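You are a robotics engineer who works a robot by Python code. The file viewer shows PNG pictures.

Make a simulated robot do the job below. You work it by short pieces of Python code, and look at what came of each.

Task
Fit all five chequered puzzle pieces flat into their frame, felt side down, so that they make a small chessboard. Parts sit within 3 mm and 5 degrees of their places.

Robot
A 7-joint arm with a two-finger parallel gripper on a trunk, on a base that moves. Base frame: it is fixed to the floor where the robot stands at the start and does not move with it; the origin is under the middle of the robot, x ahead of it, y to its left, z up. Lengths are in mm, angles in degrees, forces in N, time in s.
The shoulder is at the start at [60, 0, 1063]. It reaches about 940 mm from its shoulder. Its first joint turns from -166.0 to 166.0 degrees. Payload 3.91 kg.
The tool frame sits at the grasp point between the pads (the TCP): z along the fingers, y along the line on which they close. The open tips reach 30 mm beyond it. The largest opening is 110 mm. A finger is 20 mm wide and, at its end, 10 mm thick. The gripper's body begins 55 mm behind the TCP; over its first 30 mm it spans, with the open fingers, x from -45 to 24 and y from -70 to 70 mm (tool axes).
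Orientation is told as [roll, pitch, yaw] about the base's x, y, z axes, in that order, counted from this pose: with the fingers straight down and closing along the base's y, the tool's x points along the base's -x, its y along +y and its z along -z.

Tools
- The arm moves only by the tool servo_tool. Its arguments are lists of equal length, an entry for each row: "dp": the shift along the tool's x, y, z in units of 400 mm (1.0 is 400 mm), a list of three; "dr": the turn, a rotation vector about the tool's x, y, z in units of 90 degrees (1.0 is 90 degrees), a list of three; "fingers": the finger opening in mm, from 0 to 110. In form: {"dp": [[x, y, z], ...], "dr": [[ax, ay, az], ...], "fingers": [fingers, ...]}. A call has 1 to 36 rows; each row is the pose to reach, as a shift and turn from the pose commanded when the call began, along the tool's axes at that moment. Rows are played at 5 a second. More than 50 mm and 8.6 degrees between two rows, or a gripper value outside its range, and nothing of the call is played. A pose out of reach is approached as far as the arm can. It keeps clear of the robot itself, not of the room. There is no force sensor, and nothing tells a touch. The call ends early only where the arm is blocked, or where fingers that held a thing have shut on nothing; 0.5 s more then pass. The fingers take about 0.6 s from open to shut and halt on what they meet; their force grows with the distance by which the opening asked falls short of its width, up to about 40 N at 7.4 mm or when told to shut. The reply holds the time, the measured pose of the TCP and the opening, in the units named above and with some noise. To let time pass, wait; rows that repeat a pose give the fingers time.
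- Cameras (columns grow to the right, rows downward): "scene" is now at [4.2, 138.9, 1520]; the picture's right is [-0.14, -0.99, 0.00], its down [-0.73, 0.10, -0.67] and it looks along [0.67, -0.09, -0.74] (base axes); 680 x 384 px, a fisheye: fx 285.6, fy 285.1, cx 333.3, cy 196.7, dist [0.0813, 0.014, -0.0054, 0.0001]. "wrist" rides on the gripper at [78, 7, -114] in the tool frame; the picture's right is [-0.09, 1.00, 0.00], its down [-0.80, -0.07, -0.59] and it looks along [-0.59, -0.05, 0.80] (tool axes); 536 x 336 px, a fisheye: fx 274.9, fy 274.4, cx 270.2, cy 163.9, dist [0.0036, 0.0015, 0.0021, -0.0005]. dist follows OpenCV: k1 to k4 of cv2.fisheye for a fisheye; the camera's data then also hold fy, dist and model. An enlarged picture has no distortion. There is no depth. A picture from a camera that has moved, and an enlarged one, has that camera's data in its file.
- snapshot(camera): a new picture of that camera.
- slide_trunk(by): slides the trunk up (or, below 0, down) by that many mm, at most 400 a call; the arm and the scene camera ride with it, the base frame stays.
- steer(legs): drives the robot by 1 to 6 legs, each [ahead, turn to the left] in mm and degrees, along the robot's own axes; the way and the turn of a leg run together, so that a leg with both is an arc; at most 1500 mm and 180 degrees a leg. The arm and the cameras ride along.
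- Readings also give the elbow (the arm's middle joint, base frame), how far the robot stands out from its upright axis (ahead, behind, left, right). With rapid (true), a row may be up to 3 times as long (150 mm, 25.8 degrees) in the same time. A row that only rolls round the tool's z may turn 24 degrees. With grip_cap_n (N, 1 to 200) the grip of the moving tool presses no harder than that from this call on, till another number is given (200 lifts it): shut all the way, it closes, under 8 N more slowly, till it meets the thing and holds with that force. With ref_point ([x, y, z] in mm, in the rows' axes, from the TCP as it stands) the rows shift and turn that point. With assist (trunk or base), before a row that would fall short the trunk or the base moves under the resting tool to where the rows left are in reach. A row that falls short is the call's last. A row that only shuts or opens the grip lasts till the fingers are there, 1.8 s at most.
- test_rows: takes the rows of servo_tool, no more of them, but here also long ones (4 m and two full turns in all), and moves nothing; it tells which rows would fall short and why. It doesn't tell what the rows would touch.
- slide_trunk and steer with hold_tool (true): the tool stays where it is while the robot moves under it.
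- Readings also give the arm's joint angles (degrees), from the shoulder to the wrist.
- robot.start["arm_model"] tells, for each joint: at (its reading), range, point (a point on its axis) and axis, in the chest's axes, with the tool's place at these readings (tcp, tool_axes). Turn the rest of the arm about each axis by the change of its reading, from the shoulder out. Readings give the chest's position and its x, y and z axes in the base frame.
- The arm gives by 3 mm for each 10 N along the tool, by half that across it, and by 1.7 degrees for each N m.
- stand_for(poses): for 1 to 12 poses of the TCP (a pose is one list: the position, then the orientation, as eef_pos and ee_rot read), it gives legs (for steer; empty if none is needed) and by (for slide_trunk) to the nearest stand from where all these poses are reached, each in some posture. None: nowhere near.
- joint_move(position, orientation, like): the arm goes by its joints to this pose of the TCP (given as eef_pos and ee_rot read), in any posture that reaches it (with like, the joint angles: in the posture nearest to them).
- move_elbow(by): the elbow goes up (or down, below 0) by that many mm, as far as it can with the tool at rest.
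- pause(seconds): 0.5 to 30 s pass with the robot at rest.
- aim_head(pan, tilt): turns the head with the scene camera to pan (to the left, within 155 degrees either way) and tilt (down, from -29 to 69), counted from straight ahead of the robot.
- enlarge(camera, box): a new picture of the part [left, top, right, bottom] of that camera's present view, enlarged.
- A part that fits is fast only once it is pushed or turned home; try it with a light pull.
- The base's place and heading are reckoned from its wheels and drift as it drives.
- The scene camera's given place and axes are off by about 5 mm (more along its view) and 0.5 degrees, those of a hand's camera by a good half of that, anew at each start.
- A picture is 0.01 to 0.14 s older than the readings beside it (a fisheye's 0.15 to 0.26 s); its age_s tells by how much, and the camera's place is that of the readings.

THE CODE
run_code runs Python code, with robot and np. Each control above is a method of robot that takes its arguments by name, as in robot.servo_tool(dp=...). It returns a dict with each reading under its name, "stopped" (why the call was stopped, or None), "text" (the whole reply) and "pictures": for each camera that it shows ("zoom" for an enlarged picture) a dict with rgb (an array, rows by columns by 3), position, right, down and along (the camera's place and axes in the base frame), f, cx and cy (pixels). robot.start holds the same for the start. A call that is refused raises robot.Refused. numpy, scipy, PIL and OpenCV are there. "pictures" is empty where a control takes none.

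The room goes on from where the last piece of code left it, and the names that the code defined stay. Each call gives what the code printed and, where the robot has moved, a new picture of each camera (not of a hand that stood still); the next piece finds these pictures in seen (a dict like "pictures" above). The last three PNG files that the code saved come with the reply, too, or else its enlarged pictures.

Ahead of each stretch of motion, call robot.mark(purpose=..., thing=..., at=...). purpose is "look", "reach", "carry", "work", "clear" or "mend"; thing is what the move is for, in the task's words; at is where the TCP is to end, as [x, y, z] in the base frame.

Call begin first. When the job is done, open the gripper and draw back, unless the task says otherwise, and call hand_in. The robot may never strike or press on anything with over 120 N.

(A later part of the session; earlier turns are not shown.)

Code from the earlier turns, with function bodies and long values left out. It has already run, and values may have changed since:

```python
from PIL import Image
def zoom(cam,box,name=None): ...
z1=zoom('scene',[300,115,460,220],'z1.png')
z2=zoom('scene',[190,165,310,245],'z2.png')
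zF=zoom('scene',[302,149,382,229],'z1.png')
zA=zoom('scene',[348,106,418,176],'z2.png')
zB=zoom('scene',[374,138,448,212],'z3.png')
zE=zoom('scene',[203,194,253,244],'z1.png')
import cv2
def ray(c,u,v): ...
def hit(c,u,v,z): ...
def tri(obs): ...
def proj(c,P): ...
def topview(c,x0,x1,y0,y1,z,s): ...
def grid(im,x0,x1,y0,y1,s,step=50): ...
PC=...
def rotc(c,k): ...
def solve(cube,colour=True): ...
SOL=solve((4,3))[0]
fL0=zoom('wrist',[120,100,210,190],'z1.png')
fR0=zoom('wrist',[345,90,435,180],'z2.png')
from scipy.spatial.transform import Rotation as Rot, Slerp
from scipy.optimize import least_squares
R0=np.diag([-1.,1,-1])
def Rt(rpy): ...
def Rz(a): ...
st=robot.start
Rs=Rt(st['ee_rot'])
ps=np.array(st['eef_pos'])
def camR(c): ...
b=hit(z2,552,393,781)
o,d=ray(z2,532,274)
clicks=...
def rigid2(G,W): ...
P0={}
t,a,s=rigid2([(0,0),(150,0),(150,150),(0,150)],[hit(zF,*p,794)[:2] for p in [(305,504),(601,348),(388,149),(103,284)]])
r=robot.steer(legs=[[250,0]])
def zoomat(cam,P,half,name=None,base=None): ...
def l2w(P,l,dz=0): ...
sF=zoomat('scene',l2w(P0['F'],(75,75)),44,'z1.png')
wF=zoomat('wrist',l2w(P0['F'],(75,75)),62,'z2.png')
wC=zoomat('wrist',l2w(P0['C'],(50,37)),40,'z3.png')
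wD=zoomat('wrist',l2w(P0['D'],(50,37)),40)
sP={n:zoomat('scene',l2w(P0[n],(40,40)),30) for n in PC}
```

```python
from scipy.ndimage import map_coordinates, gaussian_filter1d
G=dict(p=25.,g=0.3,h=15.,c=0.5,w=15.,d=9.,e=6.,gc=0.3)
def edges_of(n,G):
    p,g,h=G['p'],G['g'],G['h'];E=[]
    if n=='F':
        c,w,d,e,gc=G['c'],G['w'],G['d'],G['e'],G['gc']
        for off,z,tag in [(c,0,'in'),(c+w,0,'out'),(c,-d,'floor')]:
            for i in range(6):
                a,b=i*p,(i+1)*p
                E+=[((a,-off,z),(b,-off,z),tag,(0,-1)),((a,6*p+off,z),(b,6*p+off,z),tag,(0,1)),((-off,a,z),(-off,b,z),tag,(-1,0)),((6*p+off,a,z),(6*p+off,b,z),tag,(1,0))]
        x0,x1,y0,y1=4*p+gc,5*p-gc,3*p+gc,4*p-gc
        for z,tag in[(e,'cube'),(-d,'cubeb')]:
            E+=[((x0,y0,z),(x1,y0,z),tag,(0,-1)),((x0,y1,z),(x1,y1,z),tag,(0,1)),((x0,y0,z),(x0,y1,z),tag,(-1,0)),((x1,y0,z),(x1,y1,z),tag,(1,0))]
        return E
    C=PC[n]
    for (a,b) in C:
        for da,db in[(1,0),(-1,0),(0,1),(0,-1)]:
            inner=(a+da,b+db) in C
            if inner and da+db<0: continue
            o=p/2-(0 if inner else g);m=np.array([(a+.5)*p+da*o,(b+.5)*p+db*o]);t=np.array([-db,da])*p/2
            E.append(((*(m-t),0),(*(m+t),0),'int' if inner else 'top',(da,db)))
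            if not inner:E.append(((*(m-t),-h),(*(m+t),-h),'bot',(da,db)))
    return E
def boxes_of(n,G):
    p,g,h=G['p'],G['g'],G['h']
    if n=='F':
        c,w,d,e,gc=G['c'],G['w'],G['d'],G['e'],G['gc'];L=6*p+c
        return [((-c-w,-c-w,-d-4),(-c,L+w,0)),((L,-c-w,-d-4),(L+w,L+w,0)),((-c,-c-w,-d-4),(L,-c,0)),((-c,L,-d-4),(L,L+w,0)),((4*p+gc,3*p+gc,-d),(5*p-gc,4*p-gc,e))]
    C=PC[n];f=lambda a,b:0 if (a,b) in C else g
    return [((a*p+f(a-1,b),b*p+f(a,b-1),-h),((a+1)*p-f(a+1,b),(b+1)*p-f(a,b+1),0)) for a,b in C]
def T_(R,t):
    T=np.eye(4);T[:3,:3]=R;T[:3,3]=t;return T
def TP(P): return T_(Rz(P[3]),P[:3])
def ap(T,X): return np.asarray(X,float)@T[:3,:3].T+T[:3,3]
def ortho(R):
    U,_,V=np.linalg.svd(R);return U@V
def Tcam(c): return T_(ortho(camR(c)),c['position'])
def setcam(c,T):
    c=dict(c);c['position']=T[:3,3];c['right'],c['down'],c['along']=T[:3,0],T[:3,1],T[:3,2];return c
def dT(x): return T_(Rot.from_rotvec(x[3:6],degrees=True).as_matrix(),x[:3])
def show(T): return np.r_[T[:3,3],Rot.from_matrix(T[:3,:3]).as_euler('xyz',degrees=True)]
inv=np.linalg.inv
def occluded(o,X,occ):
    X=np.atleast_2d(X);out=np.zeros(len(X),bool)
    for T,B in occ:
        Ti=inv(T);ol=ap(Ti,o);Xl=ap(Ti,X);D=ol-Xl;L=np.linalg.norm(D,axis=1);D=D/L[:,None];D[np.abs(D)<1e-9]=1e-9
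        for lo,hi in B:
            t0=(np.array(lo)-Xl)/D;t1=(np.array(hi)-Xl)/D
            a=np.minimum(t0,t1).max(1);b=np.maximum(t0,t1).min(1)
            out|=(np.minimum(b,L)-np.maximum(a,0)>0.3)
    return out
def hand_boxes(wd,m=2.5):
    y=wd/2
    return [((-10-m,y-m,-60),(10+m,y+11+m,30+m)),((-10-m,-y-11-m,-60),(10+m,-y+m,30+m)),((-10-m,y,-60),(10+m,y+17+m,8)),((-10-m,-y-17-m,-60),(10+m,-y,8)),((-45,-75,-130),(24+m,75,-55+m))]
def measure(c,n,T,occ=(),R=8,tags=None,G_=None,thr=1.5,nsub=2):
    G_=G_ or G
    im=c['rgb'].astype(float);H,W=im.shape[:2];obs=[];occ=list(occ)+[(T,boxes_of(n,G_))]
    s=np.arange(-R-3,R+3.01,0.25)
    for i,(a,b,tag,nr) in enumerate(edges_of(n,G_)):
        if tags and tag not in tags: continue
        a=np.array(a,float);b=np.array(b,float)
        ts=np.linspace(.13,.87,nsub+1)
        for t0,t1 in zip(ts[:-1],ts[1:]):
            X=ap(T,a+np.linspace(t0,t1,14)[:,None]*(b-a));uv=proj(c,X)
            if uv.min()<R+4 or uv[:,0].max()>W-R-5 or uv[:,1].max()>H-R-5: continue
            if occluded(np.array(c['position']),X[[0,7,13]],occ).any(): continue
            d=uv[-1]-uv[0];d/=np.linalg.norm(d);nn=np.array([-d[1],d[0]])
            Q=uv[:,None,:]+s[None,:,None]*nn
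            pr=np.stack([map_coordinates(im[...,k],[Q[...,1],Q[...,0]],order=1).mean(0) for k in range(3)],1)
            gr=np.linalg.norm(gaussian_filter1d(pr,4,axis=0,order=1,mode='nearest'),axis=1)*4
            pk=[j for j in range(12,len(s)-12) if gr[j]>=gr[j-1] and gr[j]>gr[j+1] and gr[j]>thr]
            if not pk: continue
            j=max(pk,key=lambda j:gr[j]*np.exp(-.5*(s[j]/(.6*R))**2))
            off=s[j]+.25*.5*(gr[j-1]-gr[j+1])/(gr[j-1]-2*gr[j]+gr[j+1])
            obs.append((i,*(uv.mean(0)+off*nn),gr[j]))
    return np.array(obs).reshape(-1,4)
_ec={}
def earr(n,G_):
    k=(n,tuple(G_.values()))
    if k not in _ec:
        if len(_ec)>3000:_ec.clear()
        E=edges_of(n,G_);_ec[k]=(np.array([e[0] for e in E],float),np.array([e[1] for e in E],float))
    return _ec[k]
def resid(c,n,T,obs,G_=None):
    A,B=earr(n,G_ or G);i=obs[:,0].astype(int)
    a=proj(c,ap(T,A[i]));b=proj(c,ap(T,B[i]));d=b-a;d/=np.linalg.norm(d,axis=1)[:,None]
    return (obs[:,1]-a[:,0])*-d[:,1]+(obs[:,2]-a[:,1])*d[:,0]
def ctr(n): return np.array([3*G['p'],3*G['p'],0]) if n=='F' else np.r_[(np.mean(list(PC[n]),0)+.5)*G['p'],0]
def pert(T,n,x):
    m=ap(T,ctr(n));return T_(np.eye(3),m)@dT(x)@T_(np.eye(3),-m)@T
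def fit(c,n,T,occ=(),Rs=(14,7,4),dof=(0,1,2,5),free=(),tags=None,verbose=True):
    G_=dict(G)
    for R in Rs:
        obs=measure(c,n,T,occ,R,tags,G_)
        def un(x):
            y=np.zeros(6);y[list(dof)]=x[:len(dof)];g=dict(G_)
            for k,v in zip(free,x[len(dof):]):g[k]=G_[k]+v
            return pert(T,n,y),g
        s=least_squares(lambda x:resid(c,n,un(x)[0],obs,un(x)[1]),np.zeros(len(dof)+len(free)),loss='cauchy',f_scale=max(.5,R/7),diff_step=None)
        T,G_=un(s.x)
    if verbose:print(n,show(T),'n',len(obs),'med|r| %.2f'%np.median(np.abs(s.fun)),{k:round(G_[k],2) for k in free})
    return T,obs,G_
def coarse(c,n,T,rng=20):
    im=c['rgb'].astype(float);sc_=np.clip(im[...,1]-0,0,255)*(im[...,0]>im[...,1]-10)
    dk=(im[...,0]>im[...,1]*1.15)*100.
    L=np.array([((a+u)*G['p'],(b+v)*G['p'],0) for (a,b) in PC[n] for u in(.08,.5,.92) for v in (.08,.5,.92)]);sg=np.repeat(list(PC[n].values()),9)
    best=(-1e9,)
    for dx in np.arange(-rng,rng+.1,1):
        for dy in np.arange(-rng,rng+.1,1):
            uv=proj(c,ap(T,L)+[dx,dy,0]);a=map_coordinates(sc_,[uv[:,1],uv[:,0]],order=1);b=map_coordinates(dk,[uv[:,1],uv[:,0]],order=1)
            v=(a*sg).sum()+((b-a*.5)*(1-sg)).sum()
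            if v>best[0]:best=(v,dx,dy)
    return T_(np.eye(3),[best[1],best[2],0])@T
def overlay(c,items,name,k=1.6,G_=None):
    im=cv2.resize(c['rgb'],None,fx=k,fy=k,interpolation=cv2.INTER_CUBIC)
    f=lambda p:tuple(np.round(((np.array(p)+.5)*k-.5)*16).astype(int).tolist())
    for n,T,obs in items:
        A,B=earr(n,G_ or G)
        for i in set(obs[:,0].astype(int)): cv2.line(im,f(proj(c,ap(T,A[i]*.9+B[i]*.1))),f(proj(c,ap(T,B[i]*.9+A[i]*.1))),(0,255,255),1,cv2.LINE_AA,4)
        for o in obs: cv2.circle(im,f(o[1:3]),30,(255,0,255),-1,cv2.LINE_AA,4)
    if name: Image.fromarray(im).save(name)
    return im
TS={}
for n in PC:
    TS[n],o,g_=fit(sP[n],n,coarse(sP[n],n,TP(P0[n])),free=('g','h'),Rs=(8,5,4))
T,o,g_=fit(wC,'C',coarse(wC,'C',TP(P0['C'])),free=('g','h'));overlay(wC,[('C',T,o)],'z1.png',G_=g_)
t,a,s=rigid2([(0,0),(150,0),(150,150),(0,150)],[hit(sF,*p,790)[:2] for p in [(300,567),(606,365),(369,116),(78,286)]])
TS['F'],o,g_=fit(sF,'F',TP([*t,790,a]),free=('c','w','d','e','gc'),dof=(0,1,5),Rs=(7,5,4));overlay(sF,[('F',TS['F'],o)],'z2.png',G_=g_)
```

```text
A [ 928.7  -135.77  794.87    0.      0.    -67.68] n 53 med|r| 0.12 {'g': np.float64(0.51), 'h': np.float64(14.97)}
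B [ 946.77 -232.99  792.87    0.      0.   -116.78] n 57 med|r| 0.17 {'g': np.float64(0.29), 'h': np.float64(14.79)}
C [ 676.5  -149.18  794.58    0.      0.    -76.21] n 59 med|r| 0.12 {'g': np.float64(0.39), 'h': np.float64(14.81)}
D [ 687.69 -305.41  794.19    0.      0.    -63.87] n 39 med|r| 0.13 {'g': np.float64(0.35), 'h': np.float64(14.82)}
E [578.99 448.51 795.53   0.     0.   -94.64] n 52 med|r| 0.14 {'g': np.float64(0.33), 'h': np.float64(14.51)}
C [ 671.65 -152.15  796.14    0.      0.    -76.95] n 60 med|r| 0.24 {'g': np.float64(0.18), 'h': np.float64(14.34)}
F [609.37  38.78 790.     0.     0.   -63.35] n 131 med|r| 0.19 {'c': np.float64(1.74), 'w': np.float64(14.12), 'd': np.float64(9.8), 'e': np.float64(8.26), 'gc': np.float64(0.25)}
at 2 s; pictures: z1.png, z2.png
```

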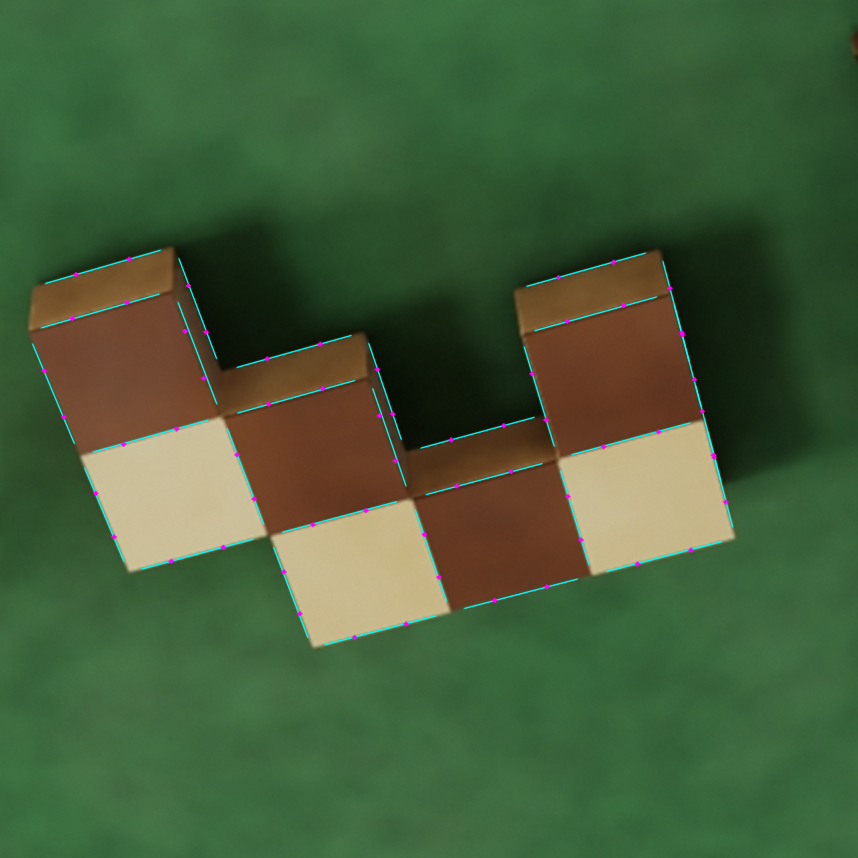

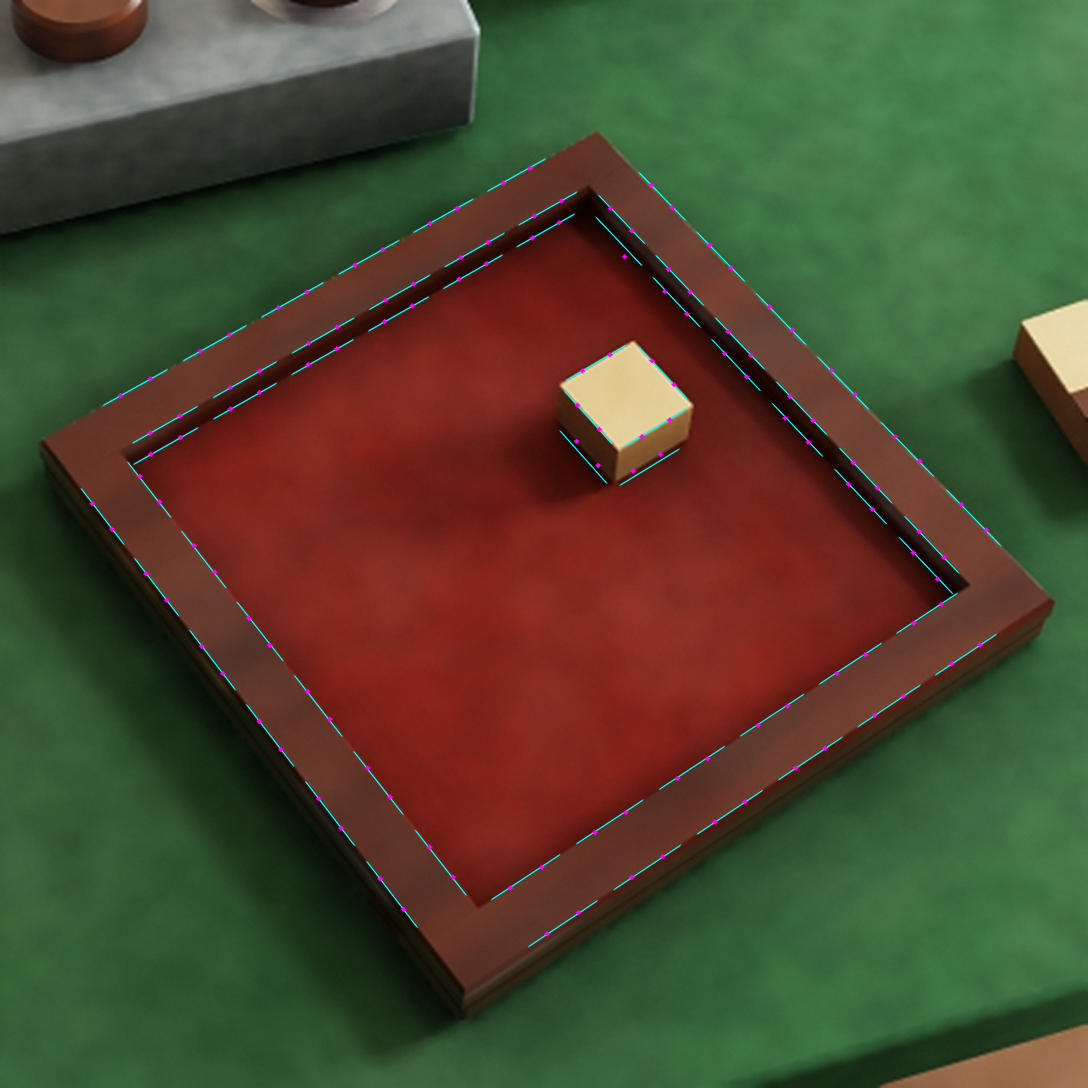

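```python
G.update(c=1.5,w=14.1,d=8.,e=7.5)
CMD=T_(Rt([0,0,0.1]),[541.9,-206.4,1081.8]);FING=110.
def TT(pos,yaw): return T_(Rt([0,0,yaw]),pos)
def rpy(T): return Rot.from_matrix(T[:3,:3]@R0).as_euler('xyz',degrees=True)
def showt(T): return np.r_[T[:3,3],rpy(T)]
def rows(Ts,fs,T0=None):
    T0=CMD if T0 is None else T0
    D=[inv(T0)@T for T in Ts]
    return dict(dp=[(d[:3,3]/400).tolist() for d in D],dr=[(Rot.from_matrix(d[:3,:3]).as_rotvec(degrees=True)/90).tolist() for d in D],fingers=[float(f) for f in fs])
def path(T1,via=(),f=None,turn=None,step=44,rot=8.0,rwin=(0,1),fwin=(0,1),nmin=1,rad=60):
    """rounded polyline from CMD through via to T1; turn = total yaw change"""
    f=FING if f is None else f
    pts=[CMD[:3,3]]+[np.array(v,float) for v in via]+[T1[:3,3]]
    Q=[pts[0]]
    for a,b,c in zip(pts,pts[1:],pts[2:]):
        la,lc=np.linalg.norm(a-b),np.linalg.norm(c-b);A=b+(a-b)/la*min(rad,la/2);C=b+(c-b)/lc*min(rad,lc/2)
        Q+=[(1-t)**2*A+2*t*(1-t)*b+t*t*C for t in np.linspace(0,1,15)]
    Q=np.array(Q+[pts[-1]]);L=np.r_[0,np.cumsum(np.linalg.norm(np.diff(Q,axis=0),axis=1)+1e-9)]
    e0,e1=rpy(CMD),rpy(T1);de=(e1-e0+180)%360-180
    if turn is not None: de[2]+=360*round((turn-de[2])/360)
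    s=np.linspace(0,1,801);w=lambda s,W:np.clip((s-W[0])/(W[1]-W[0]),0,1)
    sm=(lambda x:x) if tuple(rwin)==(0,1) else (lambda x:.5*x+.5*x*x*(3-2*x))
    cost=np.r_[0,np.cumsum(np.maximum(np.diff(s)*L[-1]/step,np.diff(sm(w(s,rwin)))*np.linalg.norm(de)/rot)+1e-9)]
    N=max(nmin,1)
    while True:
        v=np.minimum(1,np.minimum(np.arange(1,N+1),np.arange(N,0,-1))/2.5)
        if v.sum()>=cost[-1]:break
        N+=1
    ss=np.interp(np.cumsum(v)/v.sum()*cost[-1],cost,s)
    Ts=[T_(Rt(e0+de*sm(w(x,rwin))),[np.interp(x*L[-1],L,Q[:,k]) for k in range(3)]) for x in ss]
    return Ts,[FING+(f-FING)*w(x,fwin) for x in ss]
LOG=[]
def play(Ts,fs,**k):
    global CMD,FING,LAST
    r=robot.servo_tool(**rows(Ts,fs),**k);CMD=Ts[-1].copy();FING=fs[-1];LAST=r
    LOG.append((CMD.copy(),r['eef_pos'],r['ee_rot']))
    print('rows',len(Ts),'stopped',r['stopped'],'t',r['t'],'\n cmd',showt(CMD),'\n got',r['eef_pos'],r['ee_rot'],'grip',r['grip_width'],'\n q',r['joint angles'],'elbow',r['elbow'],'chest',r['chest position'])
    if r['stopped']: print(r['text'])
    return r
# grips in piece squares: centre, tool yaw relative to the piece, width in squares
GR={'A':((1,2),0,4),'B':((1.75,.5),180,1),'C':((2.5,2),0,2),'D':((3.5,1.5),0,3),'E':((2,1.5),90,2)}
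def Tslot(n):
    k,i,j=SOL[n][:3];p=G['p'];R=Rz(90*k)
    return T_(R,np.array([(i+.5)*p,(j+.5)*p,G['e']])-R@np.array([p/2,p/2,0]))
def Tgrip(n,depth=6): return TT([GR[n][0][0]*G['p'],GR[n][0][1]*G['p'],30-depth],GR[n][1])
seq=[]
for n in PC:
    a=TS[n]@Tgrip(n);b=TS['F']@Tslot(n)@Tgrip(n);print(n,showt(a),showt(b),(Tslot(n)@Tgrip(n))[:2,3]/25)
    seq.append((a,b))
up=lambda T,z:T_(np.eye(3),[0,0,z])@T
a,b=seq[0]
Ts=[up(a,80),a,up(a,150),TT([860,-90,970],25),up(b,100),b,up(b,60),up(seq[1][0],60),seq[1][0]]
print(robot.test_rows(**rows(Ts,[110]*len(Ts)))['text'])
```

```text
A [ 984.45 -139.91  818.87    0.      0.    -67.68] [754.82 -28.08 821.5    0.     0.   116.65] [5. 4.]
B [ 938.22 -277.68  816.87    0.      0.     63.22] [757.49  50.18 821.5    0.     0.   -63.35] [2.25 5.5 ]
C [ 739.96 -197.96  818.58    0.      0.    -76.21] [698.79  55.68 821.5    0.     0.    26.65] [1.  3.5]
D [ 759.89 -367.45  818.19    0.      0.    -63.87] [ 637.36   10.87  821.5     0.      0.   -153.35] [1.5 0.5]
E [612.32 395.64 819.53   0.     0.    -4.64] [682.18 -50.55 821.5    0.     0.   -63.35] [4.5 1. ]
every row is in reach
at 2 s; pictures: scene, wrist
```

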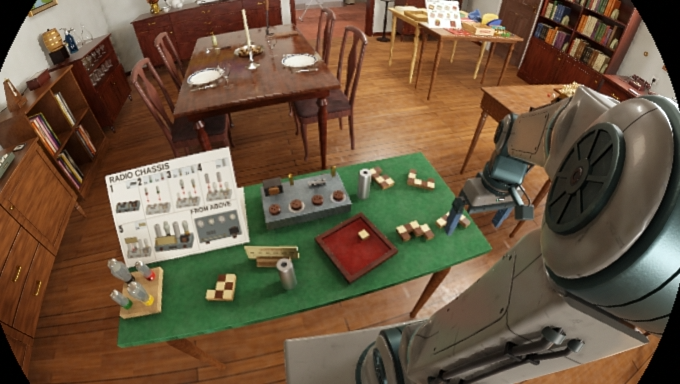

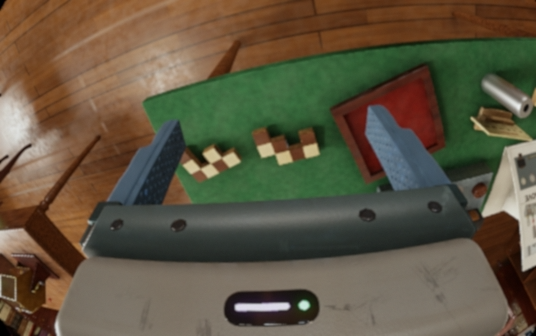

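```python
VIEWS=[dict(cmd=CMD.copy(),meas=T_(Rt(r['ee_rot']),r['eef_pos']),cam=Tcam(wC),wd=110.3,ims=[wC,wD,wF])]
tg=up(seq[0][0],65);tg[:2,3]+=[-3,-1]
robot.mark(purpose='reach',thing='first chequered puzzle piece',at=seq[0][0][:3,3].round().tolist())
r=play(*path(tg,via=[[950,-146,975]],rad=80))
```

```text
rows 14 stopped None t 5.6 
 cmd [ 981.45 -140.91  883.87    0.      0.    -67.68] 
 got [982.4, -140.3, 884.6] [0.1, 0.1, -67.6] grip 110.3 
 q [-1.6, 65.9, -32.6, 53.2, 32.0, 68.3, 41.6] elbow [672.5, -9.3, 1186.9] chest [251.6, -1.9, 1062.5]
at 6 s; pictures: scene, wrist
```

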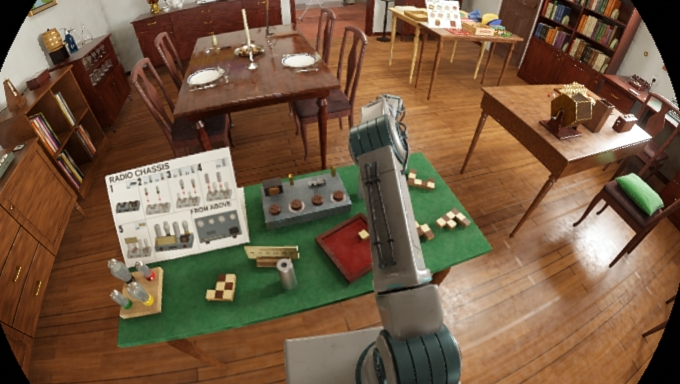

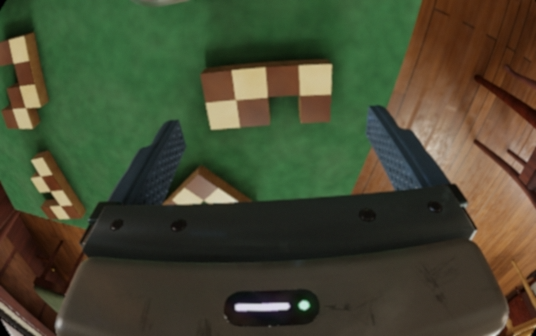

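```python
HE0=T_(ortho(np.array([[-0.0871,-0.8011,-0.5922],[0.9962,-0.0703,-0.0514],[-0.0005,-0.5944,0.8042]])),[78,7,-114])
def tipsres(HE,obs,bump):
    out=[]
    for c,uv,sx,sy,wd in obs:
        out+=list(proj(setcam(c,HE),[sx*9.8,sy*(wd/2+bump),30])-uv)
    return np.array(out)
TIP=[(fL0,(367,147),1,-1,110.3),(fL0,(412,289),-1,-1,110.3),(fR0,(129,140),1,1,110.3),(fR0,(107,282),-1,1,110.3)]
for bump in (0,1):
    s=least_squares(lambda x:np.r_[tipsres(HE0@dT(x),TIP,bump),x[:3]/[3,3,5],x[3:]/.3],np.zeros(6));print(bump,s.x,(HE0@dT(s.x))[:3,3],s.fun[:8])
HE=HE0@dT(s.x)
def wcam(c,Tt=None): return setcam(c,(CMD if Tt is None else Tt)@HE)
W0=seen['wrist']
def wz(P,half,name=None): return wcam(zoomat('wrist',P,half,name,base=wcam(W0)))
def addview(ims):
    VIEWS.append(dict(cmd=CMD.copy(),meas=T_(Rt(LAST['ee_rot']),LAST['eef_pos']),cam=Tcam(robot.snapshot(camera='wrist')['pictures']['wrist']),wd=LAST['grip_width'],ims=ims))
TW={}
hb=[(CMD,hand_boxes(110))]
ims=[]
for i,(n,hf) in enumerate([('A',75),('C',58),('D',45)]):
    c=wz(ap(TS[n],ctr(n)),hf);ims.append(c)
    TW[n],o,g_=fit(c,n,coarse(c,n,TS[n],12),hb,free=('g','h'));overlay(c,[(n,TW[n],o)],f'z{i+1}.png',G_=g_)
    fit(c,n,TW[n],hb,free=('g','h'),dof=range(6),Rs=(4,))
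addview(ims)
for n,c in (('C',wC),('D',wD)):
    c=wcam(c,VIEWS[0]['cmd']);fit(c,n,coarse(c,n,TS[n],12),[(VIEWS[0]['cmd'],hand_boxes(110))],free=('g','h'))
print(showt(TW['A']@Tgrip('A')), showt(VIEWS[-1]['cam']@inv(HE0)))
```

```text
0 [-2.69 -1.36  5.62 -0.24  0.08 -0.13] [  75.99    4.12 -108.67] [-0.6  -1.02  1.16  1.06 -0.18 -1.63 -0.37  1.78]
1 [-2.65 -0.4   2.94 -0.04  0.05 -0.14] [  76.81    4.24 -111.4 ] [-0.35  0.06  0.48 -0.07 -0.25 -0.57  0.12  0.6 ]
A [ 923.58 -143.23  796.87    0.      0.    -68.23] n 52 med|r| 0.27 {'g': np.float64(0.4), 'h': np.float64(15.17)}
A [ 923.62 -143.16  797.01   -0.23   -0.02  -68.3 ] n 52 med|r| 0.28 {'g': np.float64(0.39), 'h': np.float64(15.18)}
C [ 671.17 -153.52  797.78    0.      0.    -76.93] n 55 med|r| 0.18 {'g': np.float64(0.4), 'h': np.float64(14.71)}
C [ 670.85 -153.71  797.61   -0.15   -0.07  -76.84] n 55 med|r| 0.18 {'g': np.float64(0.41), 'h': np.float64(14.73)}
D [ 680.56 -309.42  798.1     0.      0.    -64.51] n 35 med|r| 0.12 {'g': np.float64(0.24), 'h': np.float64(14.63)}
D [ 679.72 -310.49  797.37   -0.1    -0.12  -64.37] n 35 med|r| 0.12 {'g': np.float64(0.22), 'h': np.float64(14.72)}
C [ 672.6  -154.71  795.53    0.      0.    -76.69] n 60 med|r| 0.26 {'g': np.float64(0.18), 'h': np.float64(14.35)}
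D [ 682.59 -311.28  795.15    0.      0.    -64.35] n 46 med|r| 0.17 {'g': np.float64(0.23), 'h': np.float64(14.6)}
[ 979.29 -147.9   820.87    0.      0.    -68.23] [ 981.91 -140.6   884.64   -0.09    0.05  -67.71]
at 6 s; pictures: z1.png, z2.png, z3.png
```

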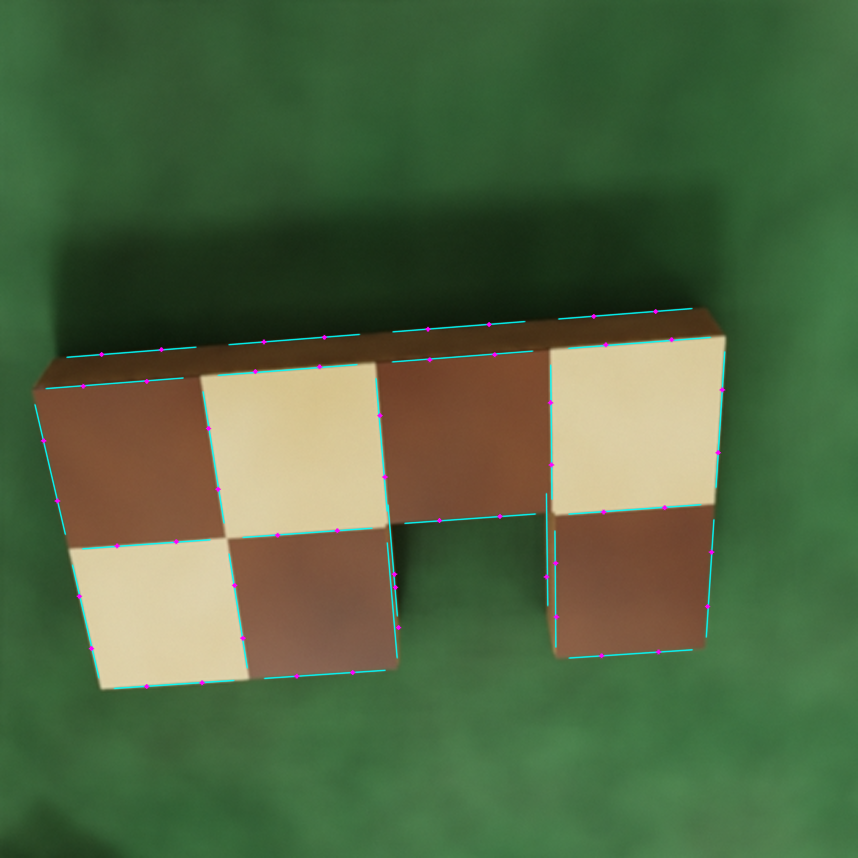

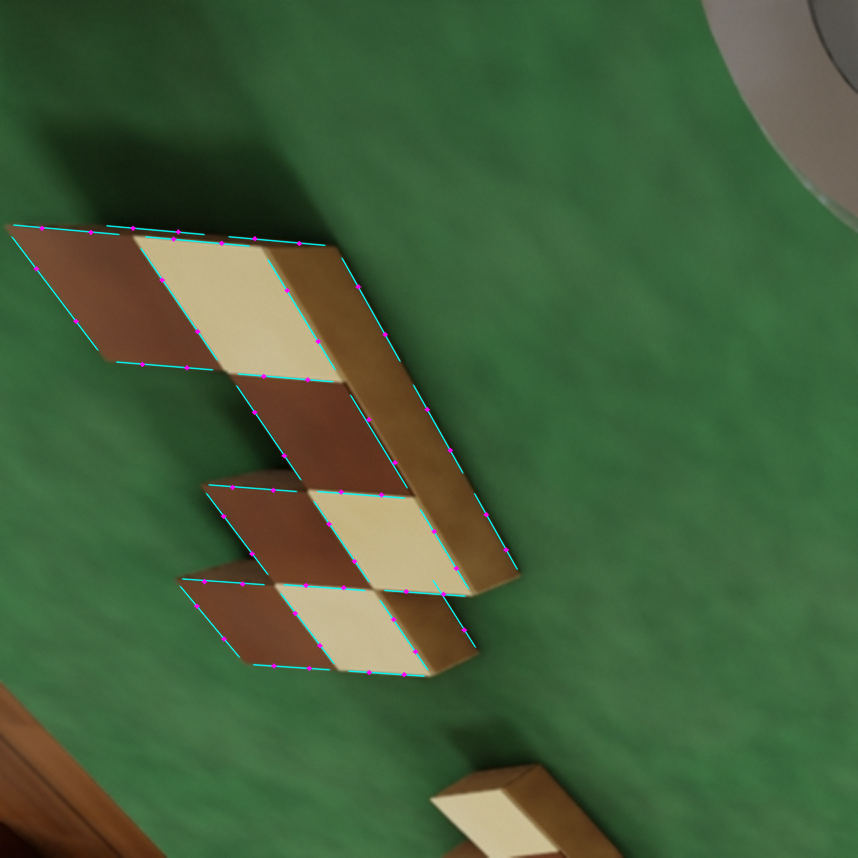

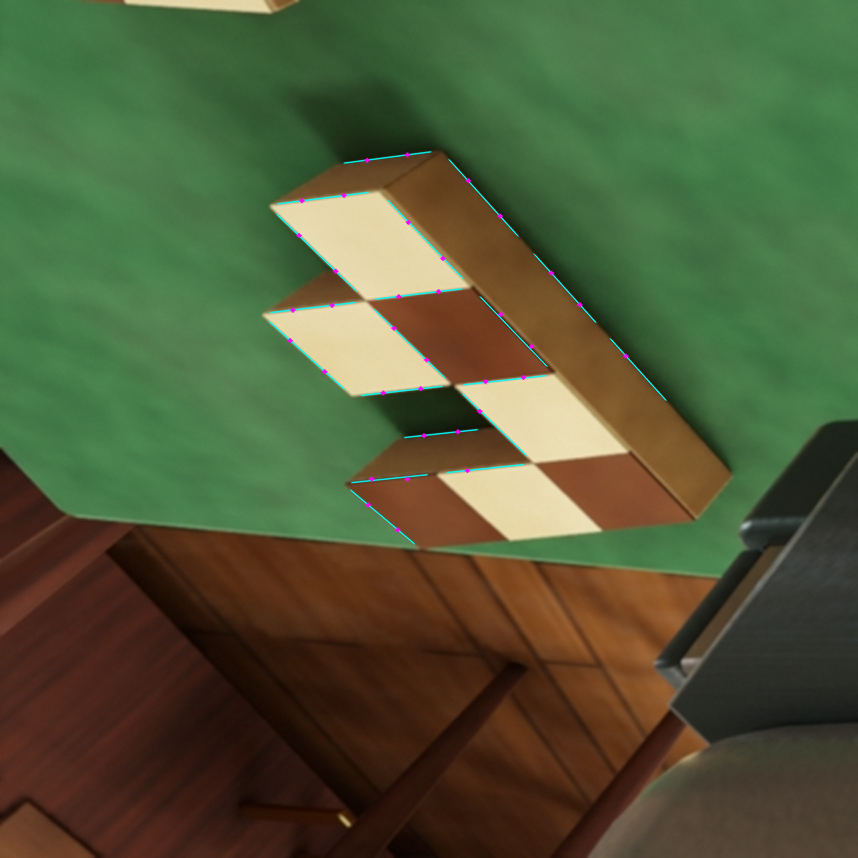

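```python
tg=TW['A']@Tgrip('A',6.5)
r=play(*path(tg,via=[up(tg,30)[:3,3]],step=25))
hb=[(CMD,hand_boxes(110))]
c=wz(ap(TW['A'],ctr('A')),112)
T,o,g_=fit(c,'A',TW['A'],hb,free=('g','h'));overlay(c,[('A',T,o)],'z1.png',G_=g_)
addview([c])
print(show(inv(CMD)@T@Tgrip('A',6.5)))
```

```text
rows 5 stopped None t 6.9 
 cmd [ 979.29 -147.9   820.37    0.      0.    -68.23] 
 got [979.9, -147.5, 818.7] [-0.1, 0.2, -68.1] grip 110.3 
 q [-0.4, 71.0, -30.8, 53.4, 33.0, 63.0, 41.0] elbow [680.5, -16.5, 1156.6] chest [251.6, -1.9, 1062.5]
A [ 923.88 -143.1   795.61    0.      0.    -68.47] n 52 med|r| 0.15 {'g': np.float64(0.36), 'h': np.float64(15.03)}
[-0.19  0.23  1.26  0.    0.    0.24]
at 7 s; pictures: scene, wrist, z1.png
```

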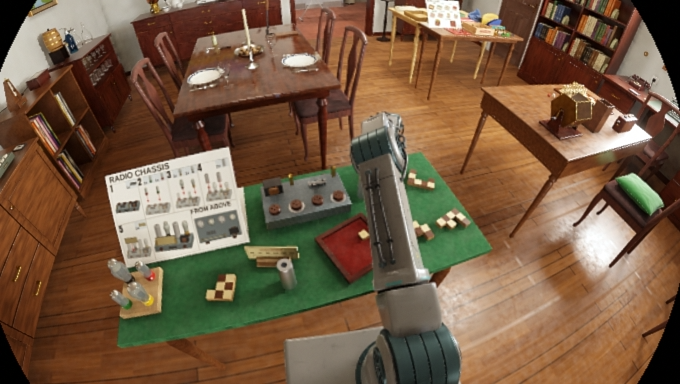

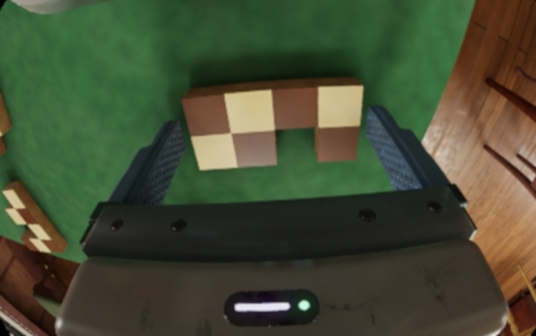

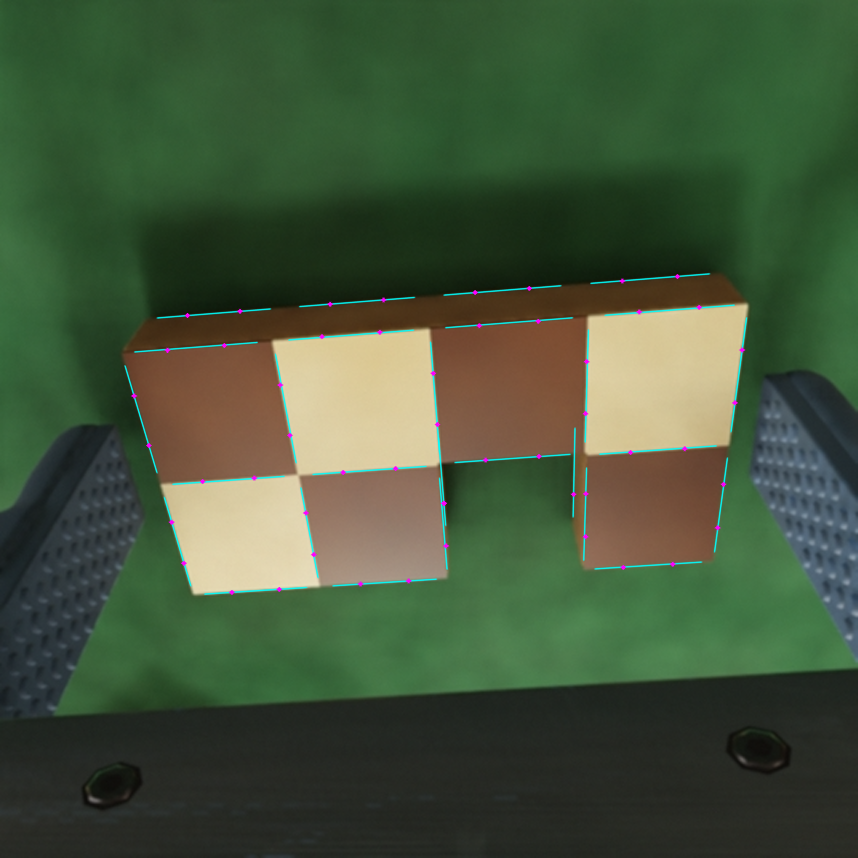

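```python
G.update(g=0.35)
TW['A']=T
tg=T@Tgrip('A',6.5)
r=play([tg,tg,tg],[106,94,94])
hb=[(CMD,hand_boxes(99))]
c=wz(ap(TW['A'],ctr('A')),112)
T,o,g_=fit(c,'A',TW['A'],hb,dof=range(6));overlay(c,[('A',T,o)],'z1.png',G_=g_)
print(show(inv(CMD)@T@Tgrip('A',6.5)))
fL1=wz(ap(CMD,[0,-50,26]),35,'z2.png');fR1=wz(ap(CMD,[0,50,26]),35,'z3.png')
```

```text
rows 3 stopped None t 7.8 
 cmd [ 979.57 -148.    819.11    0.      0.    -68.47] 
 got [979.3, -147.7, 818.6] [-0.1, 0.1, -68.6] grip 98.5 
 q [-0.4, 71.0, -30.9, 53.4, 33.1, 62.9, 41.4] elbow [680.5, -16.5, 1156.6] chest [251.4, -1.9, 1062.5]
A [ 923.92 -143.53  796.41    0.1     0.01  -68.26] n 45 med|r| 0.20 {}
[-0.24 -0.07 -0.88 -0.1   0.01 -0.21]
at 8 s; pictures: scene, wrist, z1.png, z2.png, z3.png
```

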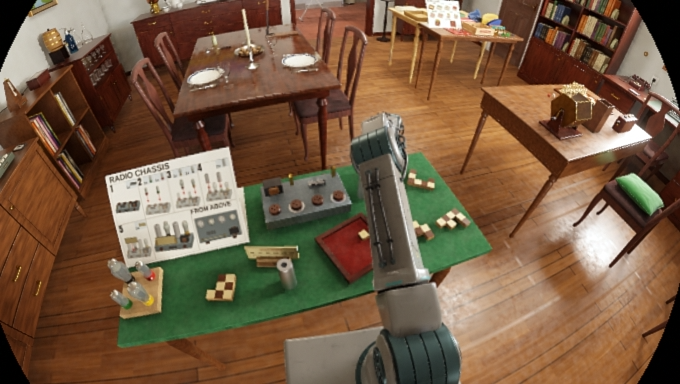

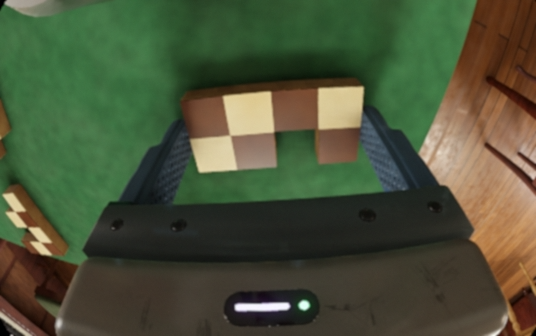

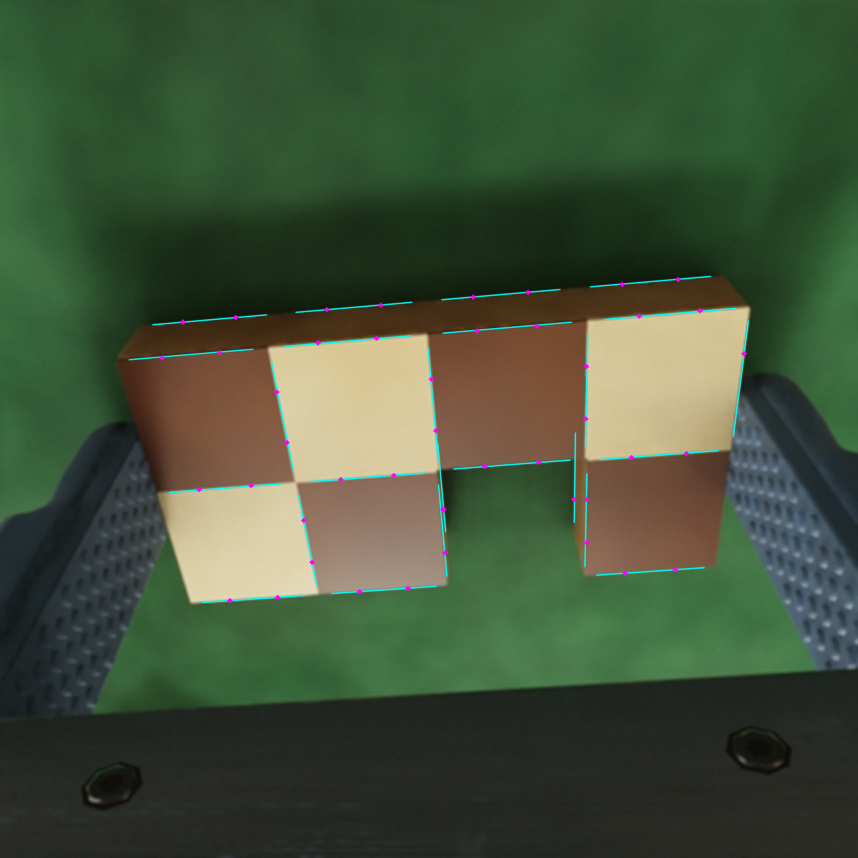

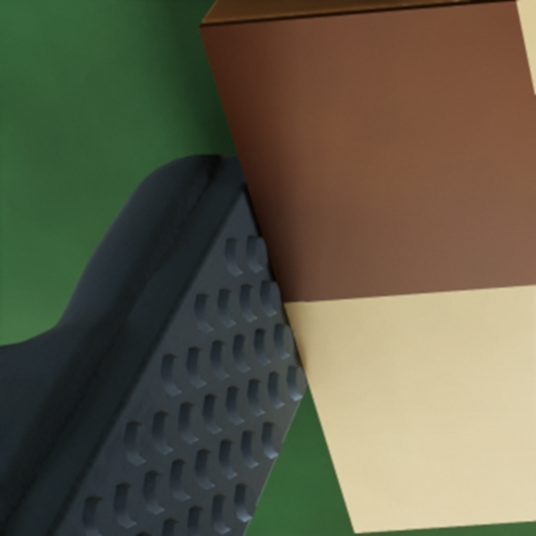

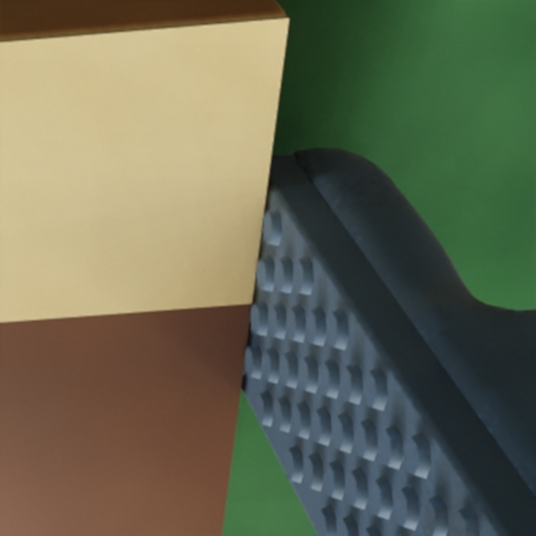

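```python
HAND=inv(CMD)@T
TW['F']=T_(Rz(-63.9),[604.8,35.0,792.5])
goal=TW['F']@Tslot('A')@inv(HAND)
print(showt(goal))
robot.mark(purpose='carry',thing='first chequered puzzle piece',at=goal[:3,3].round().tolist())
tg=up(goal,32);tg=TT(tg[:3,3],rpy(tg)[2])
Ts,fs=path(tg,via=[[979,-150,965],[tg[0,3],tg[1,3]-15,965]],turn=185,rwin=(0.17,0.9),rad=60)
for t_ in Ts: print(showt(t_), np.linalg.norm(t_[:2,3]-[903,-65]).round())
print(robot.test_rows(**rows(Ts,fs))['text'])
```

```text
[749.64 -33.51 822.62  -0.1   -0.01 115.89]
[ 979.5  -148.23  836.38    0.      0.    -68.47] 113.0
[ 979.37 -148.71  870.9     0.      0.    -68.47] 113.0
[ 979.12 -149.17  907.96    0.      0.    -65.57] 113.0
[ 976.23 -148.22  929.24    0.      0.    -57.72] 111.0
[ 969.14 -145.33  945.17    0.      0.    -49.88] 104.0
[ 958.58 -140.82  955.78    0.      0.    -42.03] 94.0
[ 946.59 -135.61  961.72    0.      0.    -34.18] 83.0
[ 934.45 -130.28  964.33    0.      0.    -26.33] 72.0
[ 922.68 -125.08  965.      0.      0.    -18.48] 63.0
[ 911.32 -120.05  965.      0.      0.    -10.64] 56.0
[ 900.27 -115.16  965.      0.      0.     -2.79] 50.0
[ 889.45 -110.37  965.      0.      0.      5.06] 47.0
[ 878.77 -105.65  965.      0.      0.     12.91] 47.0
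[ 868.17 -100.96  965.      0.      0.     20.76] 50.0
[857.6  -96.28 965.     0.     0.    28.6 ] 55.0
[846.99 -91.59 965.     0.     0.    36.45] 62.0
[836.28 -86.85 965.     0.     0.    44.3 ] 70.0
[825.41 -82.04 965.     0.     0.    52.15] 79.0
[814.29 -77.12 965.     0.     0.    59.99] 90.0
[802.84 -72.04 964.94   0.     0.    67.84] 100.0
[791.01 -66.68 964.     0.     0.    75.69] 112.0
[778.95 -60.93 960.94   0.     0.    83.54] 124.0
[767.23 -54.87 954.58   0.     0.    91.39] 136.0
[757.38 -48.99 943.35   0.     0.    99.23] 146.0
[751.26 -44.03 926.77   0.     0.   107.08] 153.0
[749.64 -40.23 904.11   0.     0.   114.93] 155.0
[749.64 -35.83 871.73   0.     0.   115.89] 156.0
[749.64 -33.51 854.62   0.     0.   115.89] 157.0
would fall short: row 26, 27, 28 (row 26: joint 7 at its end (1 is at the shoulder); short by 1.0 mm and 5.0 degrees; another posture of the arm reaches the last pose; with assist the robot looks for a place from which the rows are in reach)
at 8 s; pictures: scene, wrist
```

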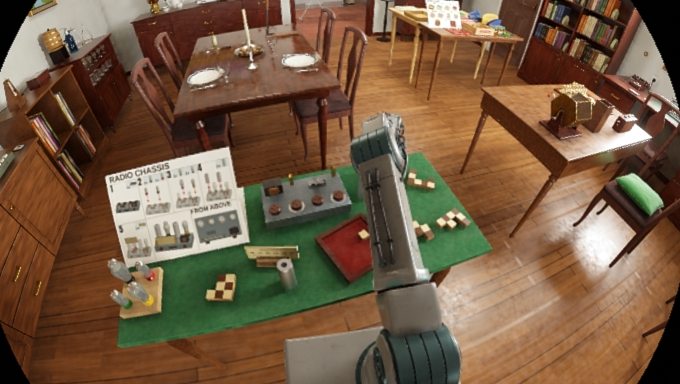

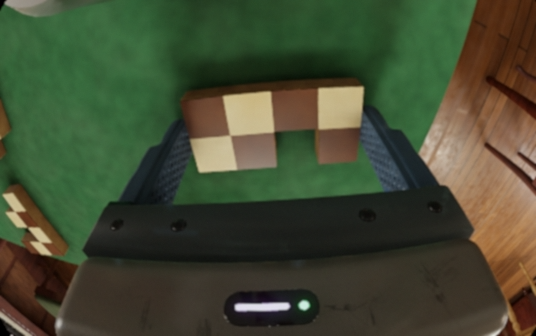

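```python
AM=robot.start['arm_model']
def fk(q,chest=None):
    T=np.eye(4);pts=[]
    for a0,a,p,ax in zip(AM['at'],q,AM['point'],AM['axis']):
        pts.append(ap(T,p));ax=np.array(ax)/np.linalg.norm(ax);R=Rot.from_rotvec(ax*(a-a0),degrees=True).as_matrix()
        T=T@T_(R,np.array(p)-R@np.array(p))
    C=T_(Rz(0.1),LAST['chest position'] if chest is None else chest)
    return C@T@T_(ortho(np.array(AM['tool_axes']).T),AM['tcp']),ap(C,pts)
print(showt(fk(LAST['joint angles'])[0]),fk(LAST['joint angles'])[1][3])
print(showt(fk([-1.6, 65.9, -32.6, 53.2, 32.0, 68.3, 41.6])[0]))
def ik(T,q0,q3):
    def f(q):
        D=inv(T)@fk(q)[0];return np.r_[D[:3,3],Rot.from_matrix(D[:3,:3]).as_rotvec(degrees=True)*5,q[2]-q3]
    return least_squares(f,q0).x
for q3 in (-40,-30,-20,-10,0,10):
    q=ik(tg,[0,35,q3,100,0,45,-140],q3);print(q,fk(q)[1][3])
for turn in (185,-175):
  for rw in ((0.17,0.9),(0.17,0.7),(0.2,1.0)):
    Ts,fs=path(tg,via=[[979,-150,965],[tg[0,3],tg[1,3]-15,965]],turn=turn,rwin=rw,rad=60)
    print(turn,rw,len(Ts),robot.test_rows(**rows(Ts,fs))['text'])
```

```text
[ 980.43 -148.    818.83   -0.06    0.08  -68.53] [ 681.41  -18.05 1155.65]
[ 983.08 -140.99  883.6    -0.04    0.07  -67.6 ]
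[ -27.91   41.99  -40.    118.42   46.38   36.44 -160.01] [ 566.29  106.17 1325.67]
[ -20.21   38.5   -30.    118.42   35.8    32.15 -151.3 ] [ 563.87   71.42 1339.6 ]
[ -12.21   36.24  -20.    118.42   24.43   29.26 -141.56] [ 561.61   39.5  1348.11]
[  -4.03   34.96  -10.    118.42   12.41   27.59 -131.02] [ 559.47    9.46 1352.71]
[   4.23   34.55    0.    118.42    0.     27.04 -120.03] [ 557.37  -19.65 1354.16]
[  12.5    34.96   10.    118.41  -12.4    27.59 -109.04] [ 555.26  -48.75 1352.7 ]
185 (0.17, 0.9) 28 would fall short: row 26, 27, 28 (row 26: joint 7 at its end (1 is at the shoulder); short by 1.0 mm and 5.0 degrees; another posture of the arm reaches the last pose; with assist the robot looks for a place from which the rows are in reach)
185 (0.17, 0.7) 30 would fall short: row 26, 27, 28, 29, 30 (row 26: joint 7 at its end (1 is at the shoulder); short by 1.0 mm and 6.0 degrees; another posture of the arm reaches the last pose; with assist the robot looks for a place from which the rows are in reach)
185 (0.2, 1.0) 27 would fall short: row 26, 27 (row 26: joint 7 at its end (1 is at the shoulder); short by 1.0 mm and 8.0 degrees; another posture of the arm reaches the last pose; with assist the robot looks for a place from which the rows are in reach)
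-175 (0.17, 0.9) 27 would fall short: row 25, 26, 27 (row 25: joint 7 at its end (1 is at the shoulder); short by 7.0 mm and 3.0 degrees; another posture of the arm reaches the last pose; with assist the robot looks for a place from which the rows are in reach)
-175 (0.17, 0.7) 29 would fall short: row 25, 26, 27, 28, 29 (row 25: joint 7 at its end (1 is at the shoulder); short by 17.0 mm and 7.0 degrees; another posture of the arm reaches the last pose; with assist the robot looks for a place from which the rows are in reach)
-175 (0.2, 1.0) 26 would fall short: row 25, 26 (row 25: joint 7 at its end (1 is at the shoulder); short by 5.0 mm and 2.0 degrees; another posture of the arm reaches the last pose; with assist the robot looks for a place from which the rows are in reach)
at 8 s; pictures: scene, wrist
```

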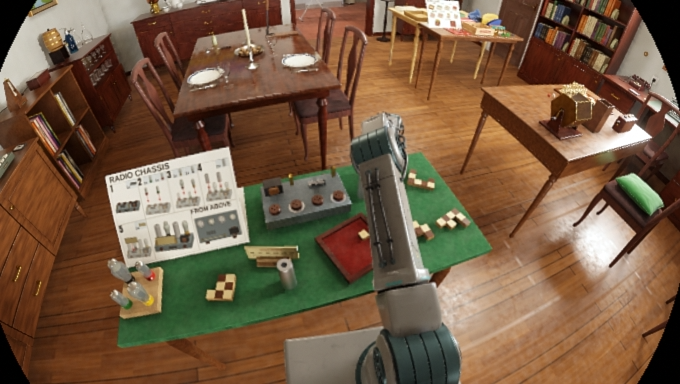

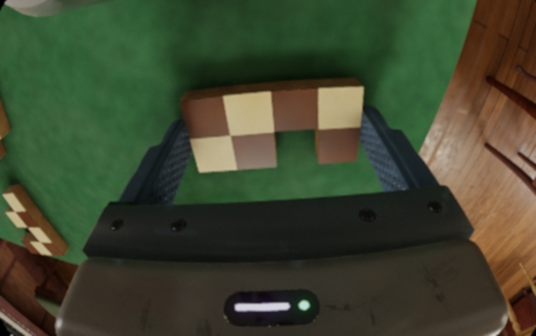

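```python
L=TT([975,-150,965],-66)
qa=ik(L,LAST['joint angles'],-33)
for zz in (900,940):
    H=TT([tg[0,3],tg[1,3],zz],rpy(tg)[2]);qb=ik(H,[0,35,0,100,0,45,-125],0);print(qa,qb)
    for s_ in np.linspace(0,1,9):
        t_=fk(qa+(qb-qa)*s_)[0];print(showt(t_),np.linalg.norm(t_[:2,3]-[903,-65]).round())
```

```text
[ -0.86  59.31 -33.    52.45  29.02  74.89  40.38] [   4.23   28.82   -0.    118.02    0.     33.16 -120.03]
[ 975. -150.  965.   -0.   -0.  -66.] 111.0
[ 954.39 -153.8   954.68    0.13    0.3   -46.81] 103.0
[ 931.33 -150.24  943.6     0.27    0.61  -26.51] 90.0
[ 906.17 -140.13  932.78    0.53    0.85   -5.11] 75.0
[ 879.08 -124.57  922.99    0.89    0.88   17.33] 64.0
[ 850.02 -104.79  914.7     1.16    0.63   40.75] 66.0
[818.89 -82.13 908.16   1.13   0.2   65.04] 86.0
[785.5  -57.94 903.33   0.7   -0.12  90.13] 118.0
[749.64 -33.51 900.    -0.    -0.   115.89] 157.0
[ -0.86  59.31 -33.    52.45  29.02  74.89  40.38] [   4.23   24.21    0.    116.91    0.     38.89 -120.03]
[ 975. -150.  965.   -0.   -0.  -66.] 111.0
[ 953.9  -152.55  961.91    0.36    0.47  -46.75] 101.0
[ 930.61 -147.94  957.66    0.81    0.75  -26.4 ] 87.0
[ 905.42 -137.08  953.15    1.31    0.75   -4.97] 72.0
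[ 878.4  -121.13  949.05    1.69    0.43   17.48] 61.0
[ 849.47 -101.43  945.7     1.74   -0.1    40.87] 65.0
[818.47 -79.34 943.21   1.35  -0.57  65.14] 86.0
[785.24 -56.26 941.42   0.64  -0.6   90.19] 118.0
[749.64 -33.51 940.    -0.     0.   115.89] 157.0
at 8 s; pictures: none, as the robot has not moved
```

```python
L=TT([975,-150,985],-66)
r=play(*path(L))
assert r['stopped'] is None and r['grip_width']>96
H=TT([tg[0,3],tg[1,3],965],rpy(tg)[2]);qb=ik(H,[0,35,0,100,0,45,-125],0)
r=robot.joint_move(position=H[:3,3].tolist(),orientation=rpy(H).tolist(),like=qb.tolist());print(r['text'])
CMD=H.copy();LAST=r
```

```text
rows 6 stopped stopped in row 6: the held thing left the tool; the commanded pose is now the measured one t 9.4 
 cmd [ 975. -150.  985.    0.    0.  -66.] 
 got [974.9, -150.4, 978.1] [0.1, -0.2, -66.1] grip 92.5 
 q [-1.2, 58.9, -34.4, 51.5, 29.9, 76.4, 40.3] elbow [654.3, -14.5, 1233.1] chest [251.7, -1.9, 1062.8]
t: 9.4
eef_pos: [974.9, -150.4, 978.1]
ee_rot: [0.1, -0.2, -66.1]
grip_width: 92.5
joint angles: [-1.2, 58.9, -34.4, 51.5, 29.9, 76.4, 40.3]
elbow: [654.3, -14.5, 1233.1]
joints allow a turn about the tool's z of: [140.0, -230.0]
trunk travel left (down, up): [-508.0, 102.0]
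robot x, y, heading: [249.7, -2.9, 0.1]
stands out: [785.0, 250.0, 258.0, 258.0]
chest position: [251.7, -1.9, 1062.8]
chest axes: [[1.0, 0.0018, -0.0002], [-0.0018, 1.0, 0.0], [0.0002, 0.0, 1.0]]
head pan, tilt: [-7.9, 47.7]
stopped in row 6: the held thing left the tool; the commanded pose is now the measured one
Traceback (most recent call last):
  File "code20", line 3, in <module>
    assert r['stopped'] is None and r['grip_width']>96
           ^^^^^^^^^^^^^^^^^^^^^^^^^^^^^^^^^^^^^^^^^^^
AssertionError
at 9 s; pictures: scene, wrist
```

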